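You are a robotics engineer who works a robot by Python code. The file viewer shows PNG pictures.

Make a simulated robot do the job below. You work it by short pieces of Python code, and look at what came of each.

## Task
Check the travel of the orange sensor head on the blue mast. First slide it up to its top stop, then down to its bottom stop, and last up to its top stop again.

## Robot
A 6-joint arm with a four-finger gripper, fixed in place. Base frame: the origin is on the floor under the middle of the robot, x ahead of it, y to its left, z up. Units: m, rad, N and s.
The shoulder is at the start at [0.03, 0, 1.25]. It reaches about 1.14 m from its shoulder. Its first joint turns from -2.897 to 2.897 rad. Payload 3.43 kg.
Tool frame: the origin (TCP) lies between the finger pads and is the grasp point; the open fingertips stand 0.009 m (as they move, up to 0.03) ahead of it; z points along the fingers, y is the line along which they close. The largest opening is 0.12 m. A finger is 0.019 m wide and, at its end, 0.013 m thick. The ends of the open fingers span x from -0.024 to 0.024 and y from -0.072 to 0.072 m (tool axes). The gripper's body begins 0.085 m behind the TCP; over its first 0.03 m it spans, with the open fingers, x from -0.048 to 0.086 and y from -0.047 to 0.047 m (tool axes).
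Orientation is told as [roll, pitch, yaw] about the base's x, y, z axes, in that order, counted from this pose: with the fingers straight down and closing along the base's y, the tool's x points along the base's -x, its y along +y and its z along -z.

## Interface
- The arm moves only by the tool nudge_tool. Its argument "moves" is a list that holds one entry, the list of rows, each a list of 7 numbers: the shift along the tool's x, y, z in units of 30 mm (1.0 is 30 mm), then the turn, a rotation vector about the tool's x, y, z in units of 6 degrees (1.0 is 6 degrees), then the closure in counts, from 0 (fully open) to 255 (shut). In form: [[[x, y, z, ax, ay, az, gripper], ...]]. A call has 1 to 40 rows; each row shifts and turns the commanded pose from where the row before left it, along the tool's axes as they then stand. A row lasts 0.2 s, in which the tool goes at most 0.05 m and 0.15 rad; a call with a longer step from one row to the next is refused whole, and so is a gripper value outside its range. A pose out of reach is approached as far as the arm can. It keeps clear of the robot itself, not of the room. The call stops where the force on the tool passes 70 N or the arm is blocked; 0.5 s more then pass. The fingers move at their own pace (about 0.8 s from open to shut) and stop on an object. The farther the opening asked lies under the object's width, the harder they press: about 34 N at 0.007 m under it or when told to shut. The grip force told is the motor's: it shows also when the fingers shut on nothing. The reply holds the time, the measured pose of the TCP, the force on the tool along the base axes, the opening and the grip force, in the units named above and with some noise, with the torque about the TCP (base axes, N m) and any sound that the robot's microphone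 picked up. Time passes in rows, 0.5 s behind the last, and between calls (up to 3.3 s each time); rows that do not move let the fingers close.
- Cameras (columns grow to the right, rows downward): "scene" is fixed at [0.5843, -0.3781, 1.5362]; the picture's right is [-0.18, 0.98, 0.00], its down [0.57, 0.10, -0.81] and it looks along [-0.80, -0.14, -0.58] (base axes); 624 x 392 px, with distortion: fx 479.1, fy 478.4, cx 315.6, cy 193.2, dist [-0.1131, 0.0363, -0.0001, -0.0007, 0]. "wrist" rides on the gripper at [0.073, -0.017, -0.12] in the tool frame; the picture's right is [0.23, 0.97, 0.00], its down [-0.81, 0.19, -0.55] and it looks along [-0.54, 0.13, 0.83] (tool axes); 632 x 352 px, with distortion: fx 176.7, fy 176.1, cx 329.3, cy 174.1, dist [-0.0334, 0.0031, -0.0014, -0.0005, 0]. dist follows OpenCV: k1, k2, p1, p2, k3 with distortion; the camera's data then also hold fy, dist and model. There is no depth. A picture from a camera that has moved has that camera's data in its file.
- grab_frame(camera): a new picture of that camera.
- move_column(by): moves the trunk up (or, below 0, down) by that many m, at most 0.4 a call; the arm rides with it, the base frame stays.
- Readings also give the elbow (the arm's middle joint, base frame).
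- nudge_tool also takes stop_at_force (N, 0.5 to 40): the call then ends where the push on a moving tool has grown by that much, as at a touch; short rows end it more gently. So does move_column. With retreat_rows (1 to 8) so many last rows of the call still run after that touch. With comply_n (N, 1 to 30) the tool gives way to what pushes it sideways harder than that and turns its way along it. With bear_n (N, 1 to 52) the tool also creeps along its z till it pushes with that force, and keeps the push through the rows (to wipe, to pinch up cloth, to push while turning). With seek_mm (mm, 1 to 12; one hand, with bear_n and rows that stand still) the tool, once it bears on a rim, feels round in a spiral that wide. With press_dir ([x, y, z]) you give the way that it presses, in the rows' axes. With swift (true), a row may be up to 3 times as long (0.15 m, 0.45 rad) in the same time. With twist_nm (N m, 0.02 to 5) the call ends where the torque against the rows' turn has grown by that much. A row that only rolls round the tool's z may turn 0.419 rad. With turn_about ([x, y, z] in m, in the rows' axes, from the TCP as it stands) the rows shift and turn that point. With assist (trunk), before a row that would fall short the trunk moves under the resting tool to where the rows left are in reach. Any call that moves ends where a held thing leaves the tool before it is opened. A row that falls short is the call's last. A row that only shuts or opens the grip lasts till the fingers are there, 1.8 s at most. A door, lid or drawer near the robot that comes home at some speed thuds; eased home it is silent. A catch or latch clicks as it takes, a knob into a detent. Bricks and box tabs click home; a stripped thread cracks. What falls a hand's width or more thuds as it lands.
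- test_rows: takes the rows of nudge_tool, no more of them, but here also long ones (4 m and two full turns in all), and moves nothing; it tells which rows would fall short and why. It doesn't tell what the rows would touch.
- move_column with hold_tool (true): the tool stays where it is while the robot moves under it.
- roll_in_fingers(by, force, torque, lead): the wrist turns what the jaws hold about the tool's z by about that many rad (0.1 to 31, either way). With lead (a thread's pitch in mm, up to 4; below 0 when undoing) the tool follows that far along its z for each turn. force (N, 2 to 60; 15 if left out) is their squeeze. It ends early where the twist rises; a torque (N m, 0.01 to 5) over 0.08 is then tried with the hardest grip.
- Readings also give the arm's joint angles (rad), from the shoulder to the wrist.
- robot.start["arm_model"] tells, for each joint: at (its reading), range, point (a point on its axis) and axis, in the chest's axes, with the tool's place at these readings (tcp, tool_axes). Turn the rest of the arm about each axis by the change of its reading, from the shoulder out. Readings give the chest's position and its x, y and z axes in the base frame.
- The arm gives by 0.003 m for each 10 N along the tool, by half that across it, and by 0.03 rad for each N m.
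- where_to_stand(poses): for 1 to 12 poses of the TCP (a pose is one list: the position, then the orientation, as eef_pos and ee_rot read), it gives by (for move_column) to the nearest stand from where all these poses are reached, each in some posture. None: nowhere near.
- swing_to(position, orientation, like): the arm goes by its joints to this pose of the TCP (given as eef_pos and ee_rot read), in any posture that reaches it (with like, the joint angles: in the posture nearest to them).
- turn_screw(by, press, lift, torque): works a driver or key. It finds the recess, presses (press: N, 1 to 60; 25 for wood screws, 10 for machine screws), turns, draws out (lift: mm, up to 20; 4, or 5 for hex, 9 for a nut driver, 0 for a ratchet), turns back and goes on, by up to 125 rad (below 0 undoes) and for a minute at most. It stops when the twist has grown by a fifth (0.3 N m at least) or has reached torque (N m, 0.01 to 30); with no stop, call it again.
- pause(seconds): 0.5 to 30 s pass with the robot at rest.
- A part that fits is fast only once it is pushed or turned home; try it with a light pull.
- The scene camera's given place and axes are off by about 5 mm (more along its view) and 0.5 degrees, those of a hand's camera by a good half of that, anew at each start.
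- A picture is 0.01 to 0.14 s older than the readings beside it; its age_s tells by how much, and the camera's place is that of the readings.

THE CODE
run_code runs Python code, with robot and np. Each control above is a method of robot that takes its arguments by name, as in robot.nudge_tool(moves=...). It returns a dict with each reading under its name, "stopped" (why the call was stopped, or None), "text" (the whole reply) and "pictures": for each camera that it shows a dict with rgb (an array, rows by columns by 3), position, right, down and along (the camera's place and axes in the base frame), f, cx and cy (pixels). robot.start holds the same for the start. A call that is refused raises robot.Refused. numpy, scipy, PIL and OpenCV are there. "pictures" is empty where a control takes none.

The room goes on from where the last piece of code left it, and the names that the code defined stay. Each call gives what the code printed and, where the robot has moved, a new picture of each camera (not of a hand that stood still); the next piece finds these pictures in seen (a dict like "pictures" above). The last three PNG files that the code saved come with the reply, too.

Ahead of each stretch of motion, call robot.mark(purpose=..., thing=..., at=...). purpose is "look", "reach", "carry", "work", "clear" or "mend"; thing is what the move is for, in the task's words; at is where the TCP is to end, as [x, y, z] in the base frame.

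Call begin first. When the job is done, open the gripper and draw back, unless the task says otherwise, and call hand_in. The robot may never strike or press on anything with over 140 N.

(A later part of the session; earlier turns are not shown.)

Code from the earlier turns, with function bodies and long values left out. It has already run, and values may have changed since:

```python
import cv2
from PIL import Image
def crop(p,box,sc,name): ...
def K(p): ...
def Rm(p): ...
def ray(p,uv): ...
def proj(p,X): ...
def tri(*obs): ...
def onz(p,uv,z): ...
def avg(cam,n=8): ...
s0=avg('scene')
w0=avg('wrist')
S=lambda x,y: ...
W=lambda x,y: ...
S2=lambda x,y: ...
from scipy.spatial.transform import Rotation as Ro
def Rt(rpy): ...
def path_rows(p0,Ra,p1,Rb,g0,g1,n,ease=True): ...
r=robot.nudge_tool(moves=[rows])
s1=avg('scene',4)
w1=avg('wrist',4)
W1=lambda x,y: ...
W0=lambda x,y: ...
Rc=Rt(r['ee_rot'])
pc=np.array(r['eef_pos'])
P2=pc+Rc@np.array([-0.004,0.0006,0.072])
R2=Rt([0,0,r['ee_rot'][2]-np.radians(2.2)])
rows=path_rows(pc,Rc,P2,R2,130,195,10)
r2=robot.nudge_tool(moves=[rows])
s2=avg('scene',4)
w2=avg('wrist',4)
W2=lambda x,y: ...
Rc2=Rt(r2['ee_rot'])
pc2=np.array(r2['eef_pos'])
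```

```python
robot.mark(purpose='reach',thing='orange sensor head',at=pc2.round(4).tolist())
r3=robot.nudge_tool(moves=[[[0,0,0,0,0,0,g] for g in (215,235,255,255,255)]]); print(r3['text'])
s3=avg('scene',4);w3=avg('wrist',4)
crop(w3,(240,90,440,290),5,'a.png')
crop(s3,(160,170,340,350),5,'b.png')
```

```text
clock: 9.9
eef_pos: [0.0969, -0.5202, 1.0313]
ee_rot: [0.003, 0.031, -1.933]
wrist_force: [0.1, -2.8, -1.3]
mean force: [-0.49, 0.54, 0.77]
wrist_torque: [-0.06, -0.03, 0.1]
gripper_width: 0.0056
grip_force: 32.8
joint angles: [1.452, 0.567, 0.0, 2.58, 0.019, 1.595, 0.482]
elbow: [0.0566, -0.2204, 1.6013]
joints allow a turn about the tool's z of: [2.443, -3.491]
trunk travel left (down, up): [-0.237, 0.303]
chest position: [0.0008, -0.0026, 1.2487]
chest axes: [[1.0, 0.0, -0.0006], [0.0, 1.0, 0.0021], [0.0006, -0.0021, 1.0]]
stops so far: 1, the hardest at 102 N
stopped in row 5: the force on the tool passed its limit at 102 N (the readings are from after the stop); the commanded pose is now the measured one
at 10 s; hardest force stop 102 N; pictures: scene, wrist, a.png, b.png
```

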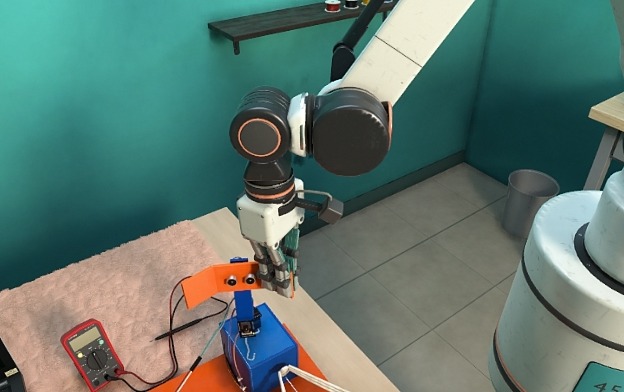

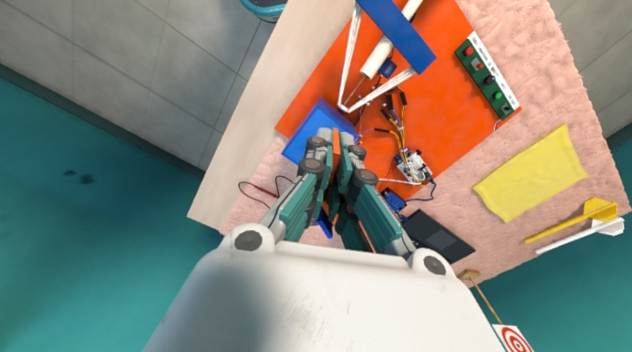

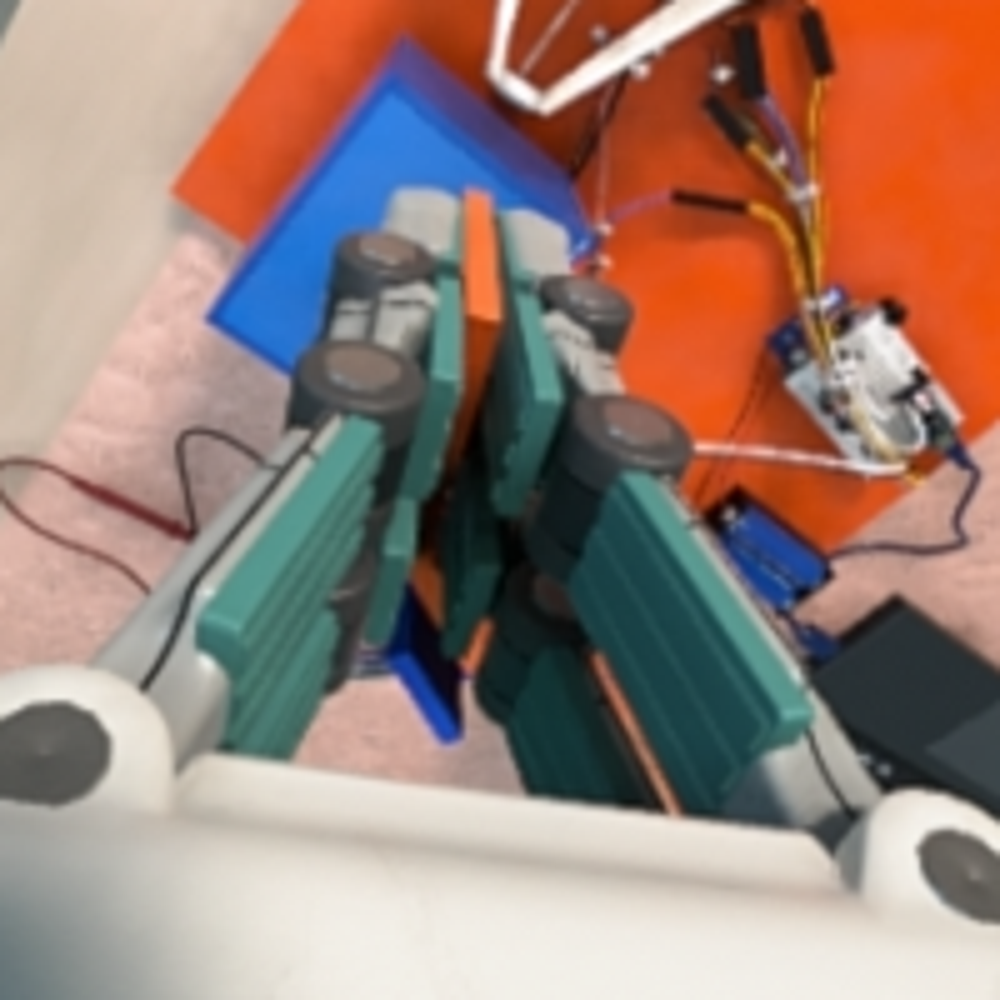

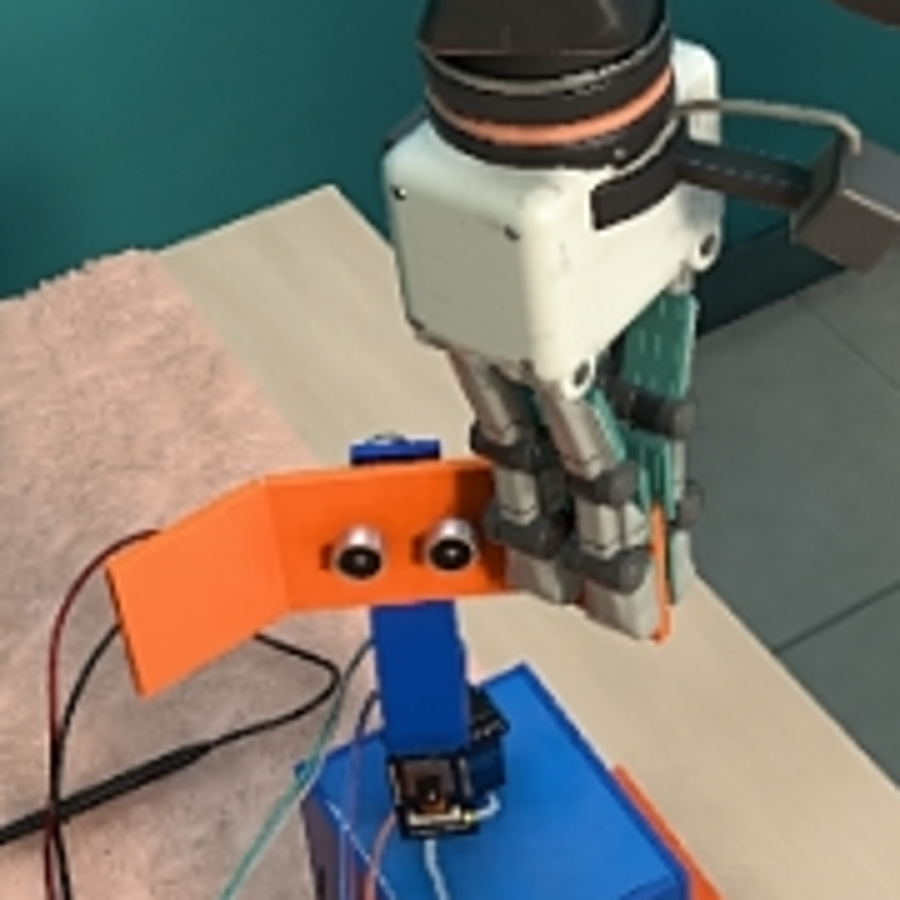

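```python
def side(ps,box,sc,name):
    ims=[Image.fromarray(p['rgb']).crop(box) for p in ps]
    ims=[np.array(i.resize((i.width*sc,i.height*sc),Image.BICUBIC)) for i in ims]
    Image.fromarray(np.hstack(ims)).save(name)
side([w1,w2,w3],(320,0,450,130),5,'a.png')
side([s2,s3],(200,290,380,392),5,'b.png')
side([s2,s3],(0,200,400,392),2,'c.png')
```

```text
at 10 s; pictures: a.png, b.png, c.png
```

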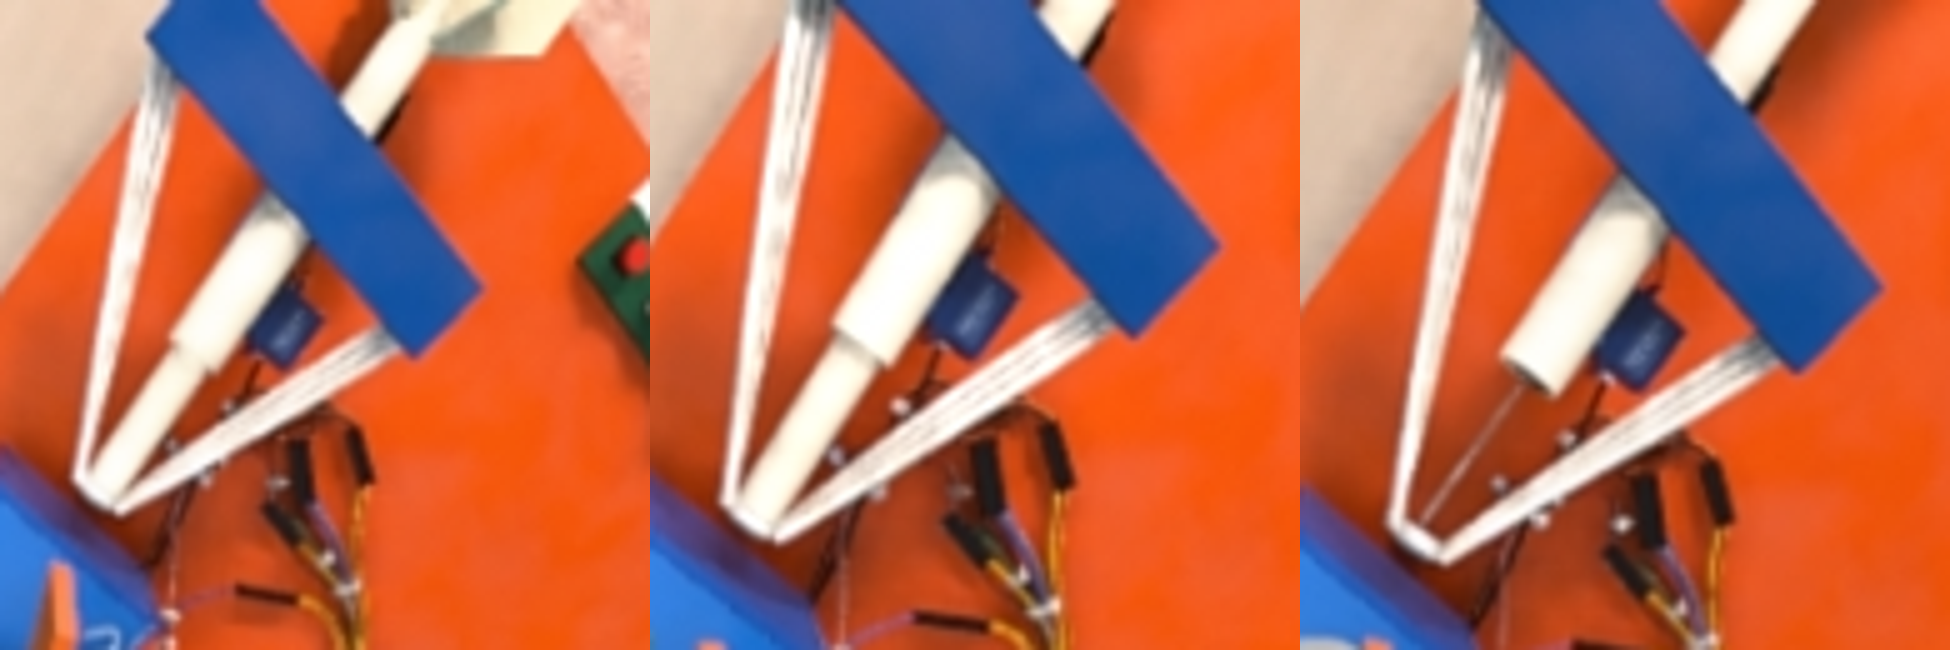

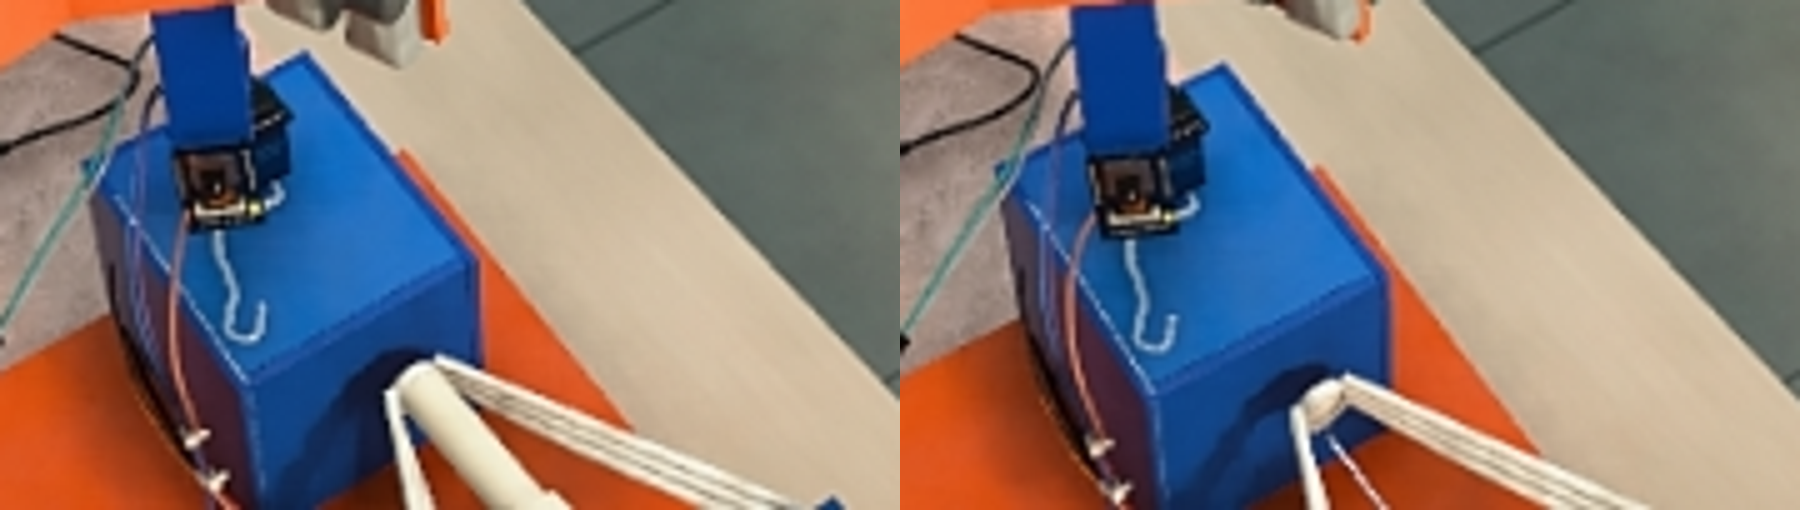

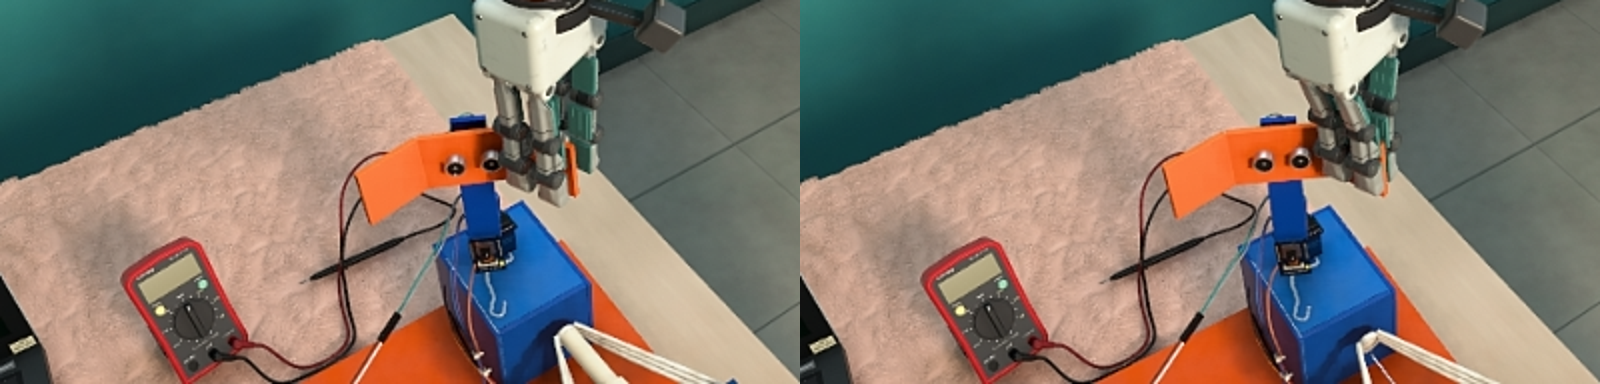

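```python
A=lambda x,y:(320+(x+.5)/5-.5,(y+.5)/5-.5)
B=lambda x,y:(200+(x+.5)/5-.5,290+(y+.5)/5-.5)
print('cup',tri((w1,A(100,497)),(w2,A(755-650,522)),(s2,B(415,378)),(w0,W(600,428))))
print('tube end',tri((w1,A(195,352)),(w2,A(862-650,343)),(w0,W(678,490))))
print('bar c1',tri((w1,A(483,288)),(w2,A(1221-650,245)),(w0,W(678,614))))
print('bar c2',tri((w1,A(418,358)),(w2,A(1136-650,338)),(w0,W(655,585))))
print('bar c3',tri((w1,A(146,38)),(w0,W(815,505))))
print('now cup',tri((w3,A(1418-1300,542)),(s3,B(1322-900,395))))
print('now plate corner',tri((w3,W2(172,190)),(s3,B(1322-900,166))),'before',tri((w2,W2(160,181)),(s2,B(404,150))))
print('now box corner',tri((w3,W2(207,321)),(s3,B(1224-900,64))),'before',tri((w2,W2(199,313)),(s2,B(305,52))))
s4=avg('scene',4);w4=avg('wrist',8)
crop(w0,(255,150,335,230),12,'a.png')
crop(w4,(330,0,450,120),8,'b.png')
crop(w1,(480,170,610,260),8,'c.png')
print(w4['position'],w3['position'])
```

```text
cup (array([ 0.1179, -0.52  ,  0.8252]), [array([-0.4, -1.2]), array([ 0.2, -0.6]), array([-0.9, -0.1]), array([-0.6, -0. ])])
tube end (array([ 0.1587, -0.4698,  0.8186]), [array([-0.3, -1.3]), array([ 0.7, -1. ]), array([-1. , -0.3])])
bar c1 (array([ 0.2699, -0.4571,  0.8203]), [array([ 0.1, -0.8]), array([ 0.2, -0.2]), array([-0.4, -0.2])])
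bar c2 (array([ 0.2487, -0.4788,  0.8164]), [array([-0.1, -1.2]), array([ 0.8, -1.2]), array([-1.1, -0.3])])
bar c3 (array([ 0.1419, -0.3763,  0.8296]), [array([ 0.1, -0.8]), array([-0.3, -0.1])])
now cup (array([ 0.1245, -0.5158,  0.8263]), [array([-0.1, -0.9]), array([-0.9, -0.2])])
now plate corner (array([-0.0348, -0.5551,  0.7457]), [array([-0. , -0.3]), array([-0.3, -0.1])]) before (array([-0.0441, -0.5651,  0.7427]), [array([-0. , -0.3]), array([-0.3, -0.1])])
now box corner (array([-0.0044, -0.583 ,  0.8378]), [array([ 0.1, -0.6]), array([-0.5, -0.4])]) before (array([-0.0109, -0.5922,  0.8353]), [array([ 0.1, -0.5]), array([-0.4, -0.3])])
[ 0.1053 -0.4504  1.1533] [ 0.1053 -0.4504  1.1533]
at 10 s; pictures: a.png, b.png, c.png
```

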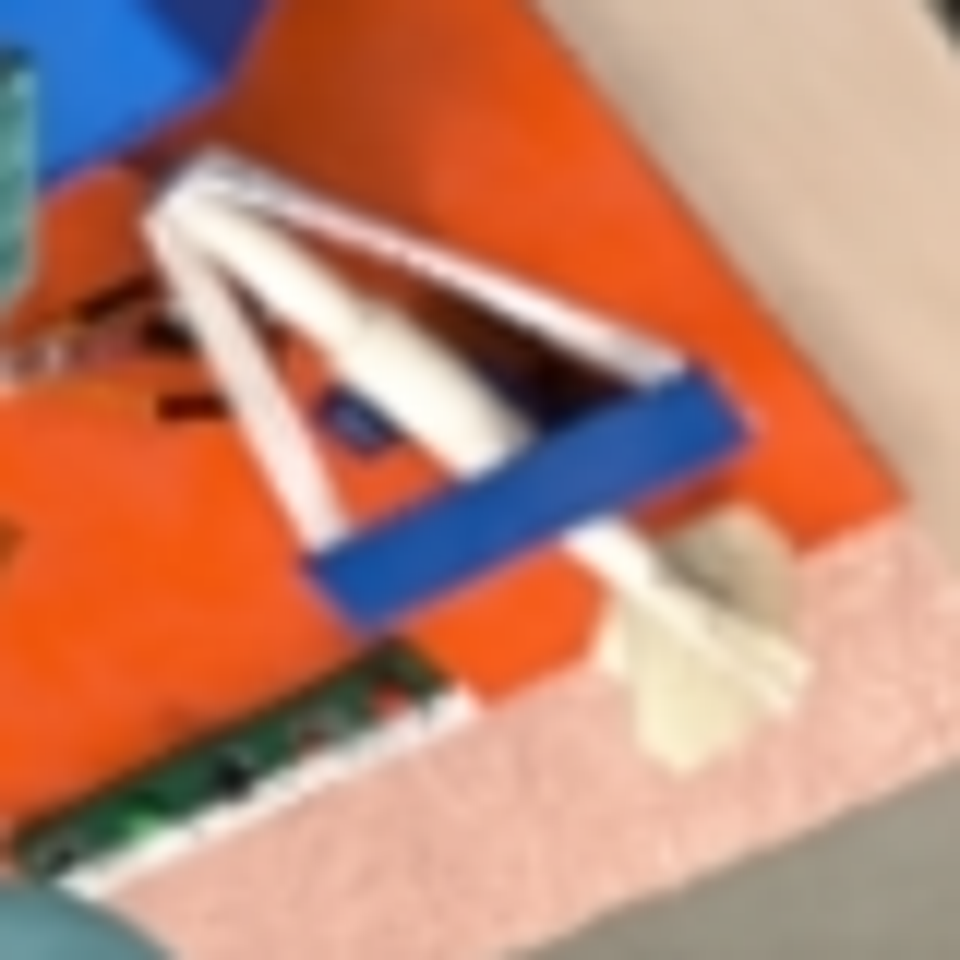

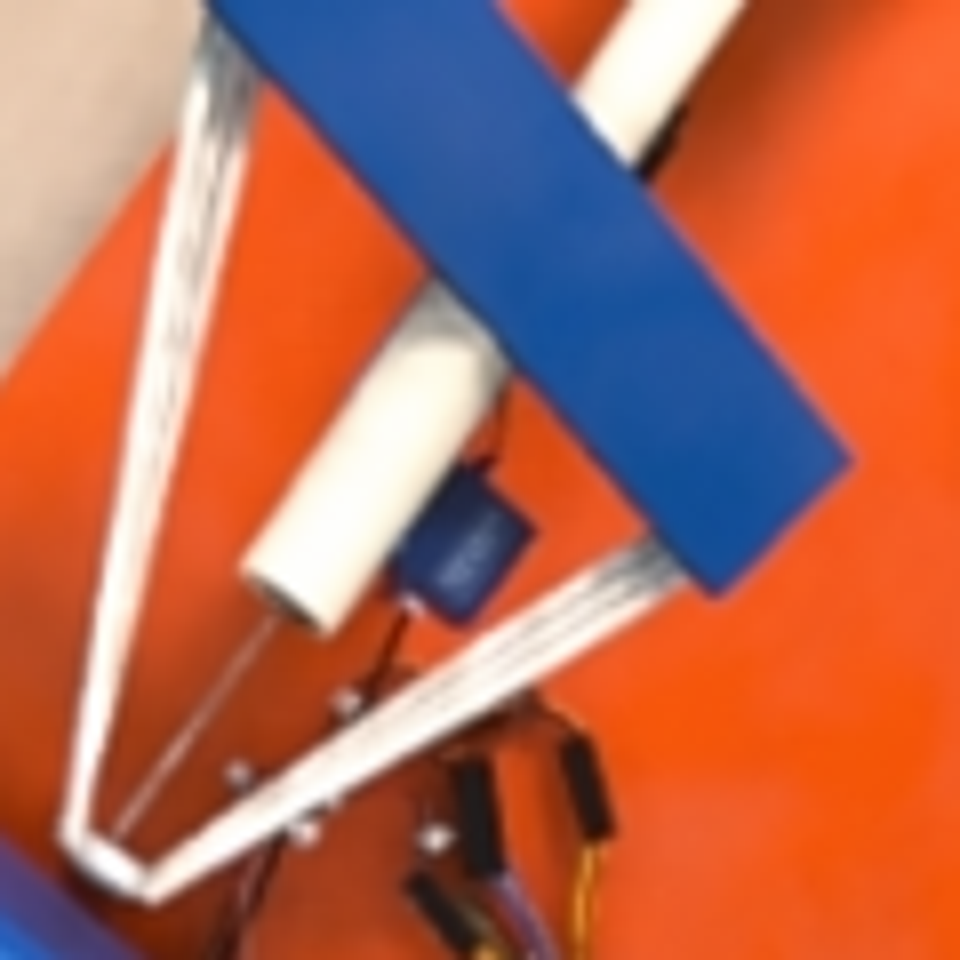

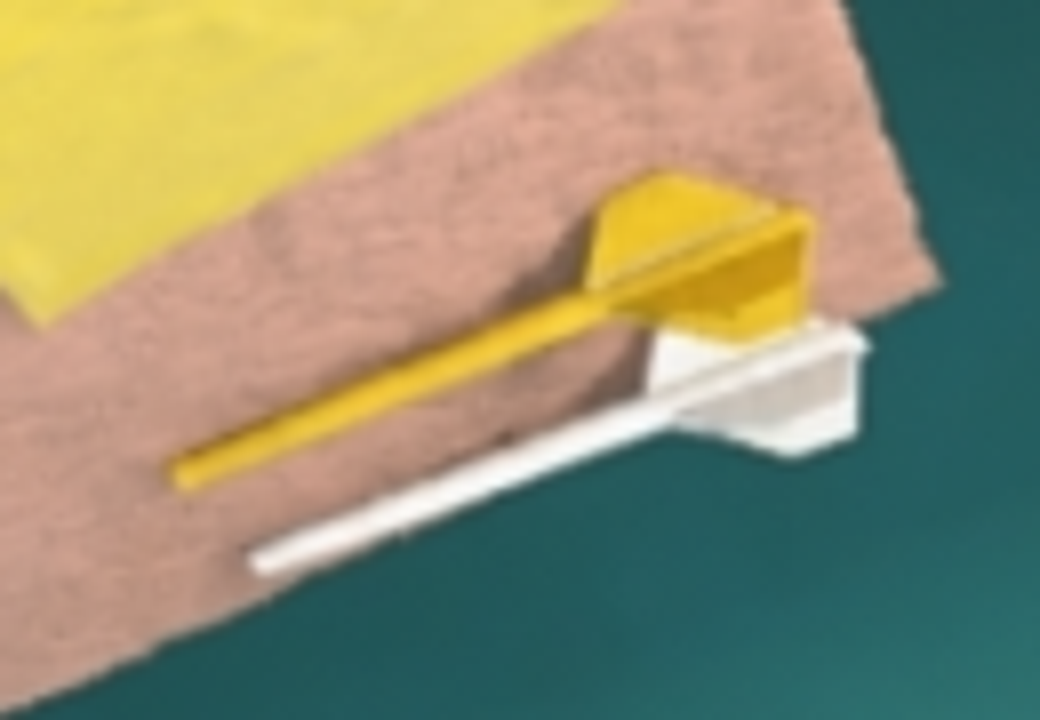

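```python
Rg=Rt(r3['ee_rot'])
def vrows(step,n,g=255):
    d=Rg.T@np.array([0,0,step])/0.03
    return [[*map(float,d),0,0,0,g] for i in range(n)]
robot.mark(purpose='work',thing='orange sensor head',at=[0.097,-0.520,1.06])
r4=robot.nudge_tool(moves=[vrows(0.0012,40)],stop_at_force=6); print(r4['text'])
s5=avg('scene',4);w5=avg('wrist',4)
side([s3,s5],(170,200,340,392),5,'a.png')
side([w3,w5],(260,0,450,260),4,'b.png')
```

```text
clock: 11.4
eef_pos: [0.0972, -0.5196, 1.0324]
ee_rot: [0.001, 0.027, -1.944]
wrist_force: [-1.4, 3.1, -0.9]
wrist_torque: [-0.02, 0.0, -0.25]
gripper_width: 0.0055
grip_force: 32.4
joint angles: [1.45, 0.565, 0.0, 2.578, 0.014, 1.593, 0.492]
elbow: [0.0558, -0.2201, 1.6013]
joints allow a turn about the tool's z of: [2.443, -3.491]
trunk travel left (down, up): [-0.237, 0.303]
chest position: [0.0013, -0.0011, 1.2497]
chest axes: [[1.0, -0.0001, -0.0004], [0.0001, 1.0, 0.0017], [0.0004, -0.0017, 1.0]]
stops so far: 1, the hardest at 102 N
stopped in row 3: the force on the tool changed by as much as was asked; the commanded pose now lies on the row's line, as far along as the tool got
at 11 s; pictures: scene, wrist, a.png, b.png
```

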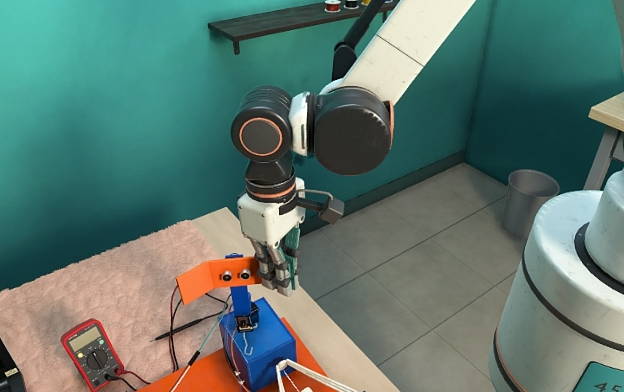

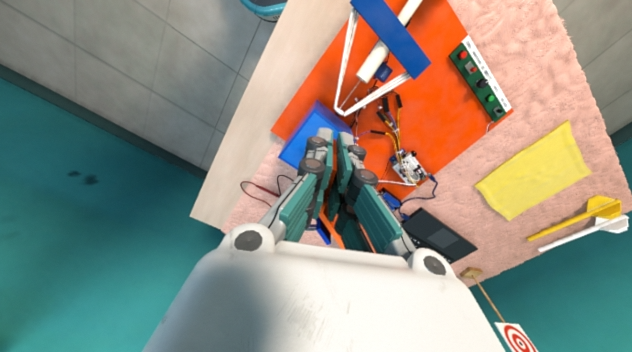

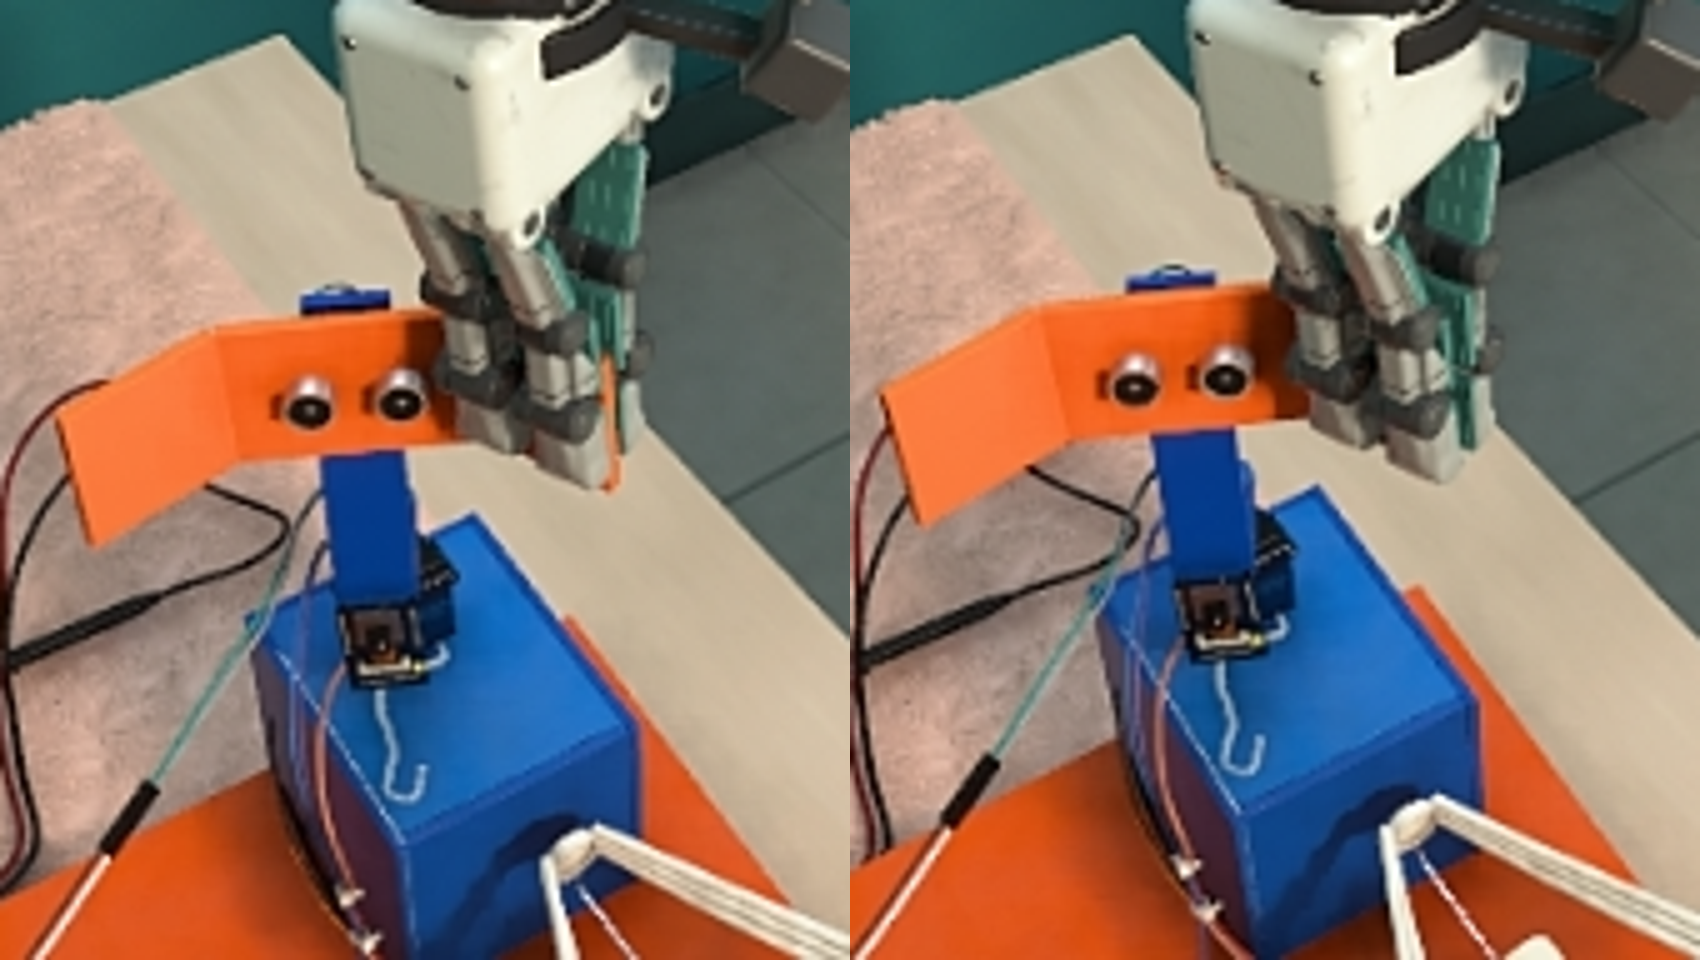

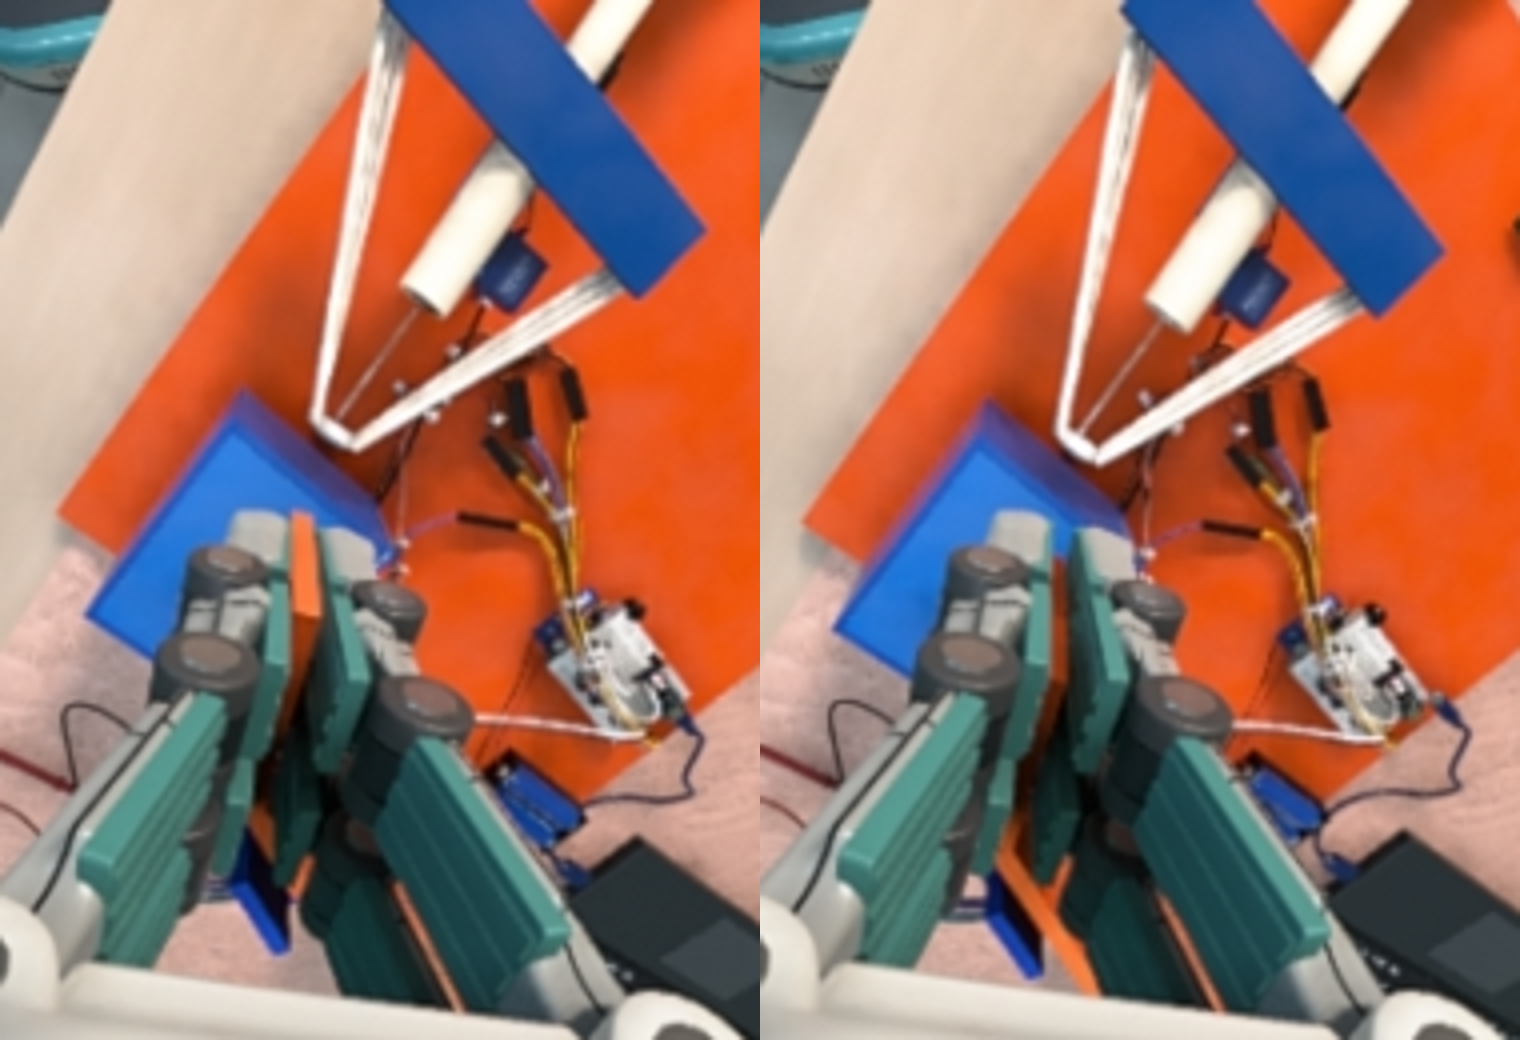

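```python
def track(pa,pb,uv,guess=(0,0),h=6,rad=10,up=4):
    a=cv2.resize(pa['rgb'],None,fx=up,fy=up,interpolation=cv2.INTER_CUBIC);b=cv2.resize(pb['rgb'],None,fx=up,fy=up,interpolation=cv2.INTER_CUBIC)
    pad=200
    a=cv2.copyMakeBorder(a,pad,pad,pad,pad,cv2.BORDER_REPLICATE);b=cv2.copyMakeBorder(b,pad,pad,pad,pad,cv2.BORDER_REPLICATE)
    x,y=int(round(uv[0]*up+1.5))+pad,int(round(uv[1]*up+1.5))+pad;H=h*up;Rr=rad*up
    gx,gy=int(guess[0]*up),int(guess[1]*up)
    T=a[y-H:y+H+1,x-H:x+H+1];I=b[y+gy-H-Rr:y+gy+H+Rr+1,x+gx-H-Rr:x+gx+H+Rr+1]
    m=cv2.matchTemplate(I,T,cv2.TM_CCOEFF_NORMED);_,v,_,l=cv2.minMaxLoc(m)
    return np.array([uv[0]+(gx+l[0]-Rr)/up,uv[1]+(gy+l[1]-Rr)/up]),v
from scipy.optimize import least_squares
fs=[(B(404,150),.745),(B(305,52),.838),(B(478,262),.838),(B(250,385),.838),(B(436,357),.83),(B(213,185),.89),(B(245,330),.842),(B(195,440),.77)]
fw=[(W2(160,181),.745),(W2(199,313),.838),(A(571,245),.82),(A(486,338),.82),(A(187,328),.82),(W2(700,172),.76),(W2(388,17),.745),(W2(885,275),.76),(W2(815,20),.75)]
def rigpose(sb,wb,verbose=True):
    obs=[]
    for pa,pb,ff in ((s2,sb,fs),(w2,wb,fw)):
        if pb is None: continue
        for uv,z in ff:
            X=onz(pa,uv,z); g=proj(pb,X)[0]-uv
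            u,v=track(pa,pb,uv,g,rad=12)
            if v>0.8: obs.append((pb,X,u))
    c=np.array([0.085,-0.59,0.745])
    f=lambda q:np.concatenate([proj(p,Ro.from_rotvec(q[3:]).apply(X-c)+c+q[:3])[0]-u for p,X,u in obs])
    o=least_squares(f,np.zeros(6),loss='soft_l1',f_scale=0.5)
    print(len(obs),'shift mm',(o.x[:3]*1000).round(1),'rot deg',np.degrees(o.x[3:]).round(2),'res',np.abs(o.fun).round(1).tolist() if verbose else np.abs(o.fun).mean().round(2))
    return o.x
rigpose(s3,w3);rigpose(s5,w5)
s6=avg('scene',4);w6=avg('wrist',4);rigpose(s6,w6)
side([w2,w3,w6],(255,80,335,180),7,'a.png')
side([s2,s3,s6],(210,245,265,300),10,'b.png')
```

```text
17 shift mm [6.4 3.9 3.1] rot deg [-1.1  -1.02 -1.88] res [0.3, 0.0, 0.2, 0.2, 0.1, 0.4, 0.3, 0.1, 0.4, 0.1, 0.1, 0.3, 0.4, 0.3, 0.5, 0.0, 0.4, 0.3, 1.7, 13.2, 0.0, 0.2, 0.4, 0.3, 17.0, 9.2, 1.0, 0.3, 0.0, 0.0, 0.2, 0.0, 0.1, 0.1]
17 shift mm [-5.4 -2.4  4.9] rot deg [-1.03  0.51 -2.66] res [0.4, 0.5, 0.1, 0.2, 0.5, 1.2, 0.5, 0.0, 0.2, 0.4, 0.1, 0.0, 0.4, 0.2, 0.0, 0.3, 0.1, 0.3, 0.0, 1.1, 0.0, 0.8, 0.1, 1.0, 2.3, 3.7, 0.0, 0.1, 0.2, 0.4, 0.5, 0.3, 0.0, 0.0]
17 shift mm [-5.4 -2.3  4.9] rot deg [-0.96  0.49 -2.7 ] res [0.5, 0.5, 0.0, 0.2, 0.5, 1.2, 0.5, 0.1, 0.2, 0.4, 0.1, 0.0, 0.4, 0.2, 0.0, 0.3, 0.1, 0.2, 0.0, 1.2, 0.1, 0.7, 0.0, 0.9, 2.3, 3.7, 0.0, 0.1, 0.2, 0.5, 0.5, 0.3, 0.1, 0.0]
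at 11 s; pictures: a.png, b.png
```

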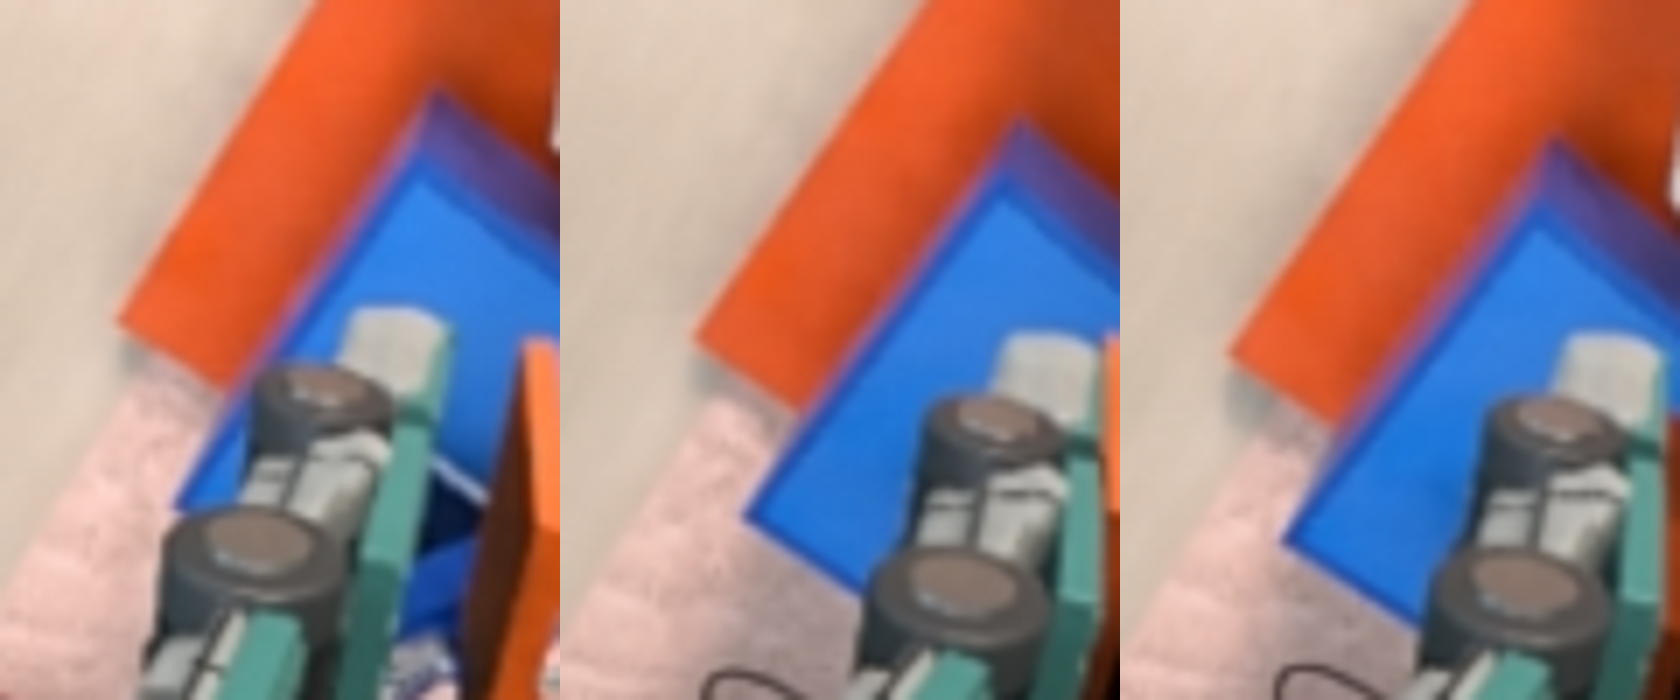

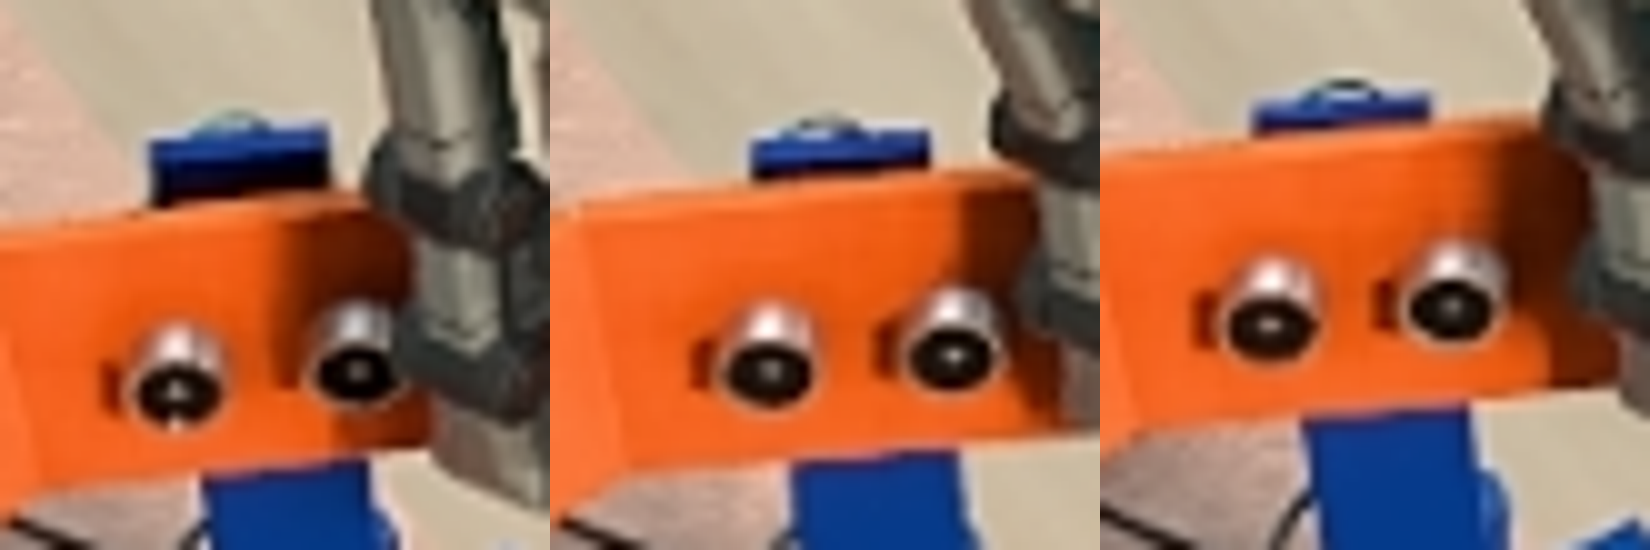

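```python
def topview(p,z,x0=-0.15,x1=0.6,y0=-1.05,y1=-0.25,res=0.001):
    xs=np.arange(x0,x1,res);ys=np.arange(y1,y0,-res);XX,YY=np.meshgrid(xs,ys)
    P=np.stack([XX.ravel(),YY.ravel(),np.full(XX.size,z)],1)
    c=(P-p['position'])@Rm(p).T; x=c[:,0]/c[:,2];y=c[:,1]/c[:,2];r2_=x*x+y*y;k=p['dist']
    f=1+k[0]*r2_+k[1]*r2_**2
    u=p['f']*(x*f+2*k[2]*x*y+k[3]*(r2_+2*x*x))+p['cx'];v=p['fy']*(y*f+k[2]*(r2_+2*y*y)+2*k[3]*x*y)+p['cy']
    u[c[:,2]<=0]=-1
    return cv2.remap(p['rgb'],u.reshape(XX.shape).astype('f'),v.reshape(XX.shape).astype('f'),cv2.INTER_CUBIC)
Image.fromarray(np.vstack([np.hstack([topview(p,.74) for p in (w1,w2)]),np.hstack([topview(p,.74) for p in (w3,w6)])])).save('a.png')
side([s2,s3,s6],(110,325,240,392),5,'b.png')
side([w2,w3,w6],(370,135,450,225),8,'c.png')
```

```text
at 11 s; pictures: a.png, b.png, c.png
```

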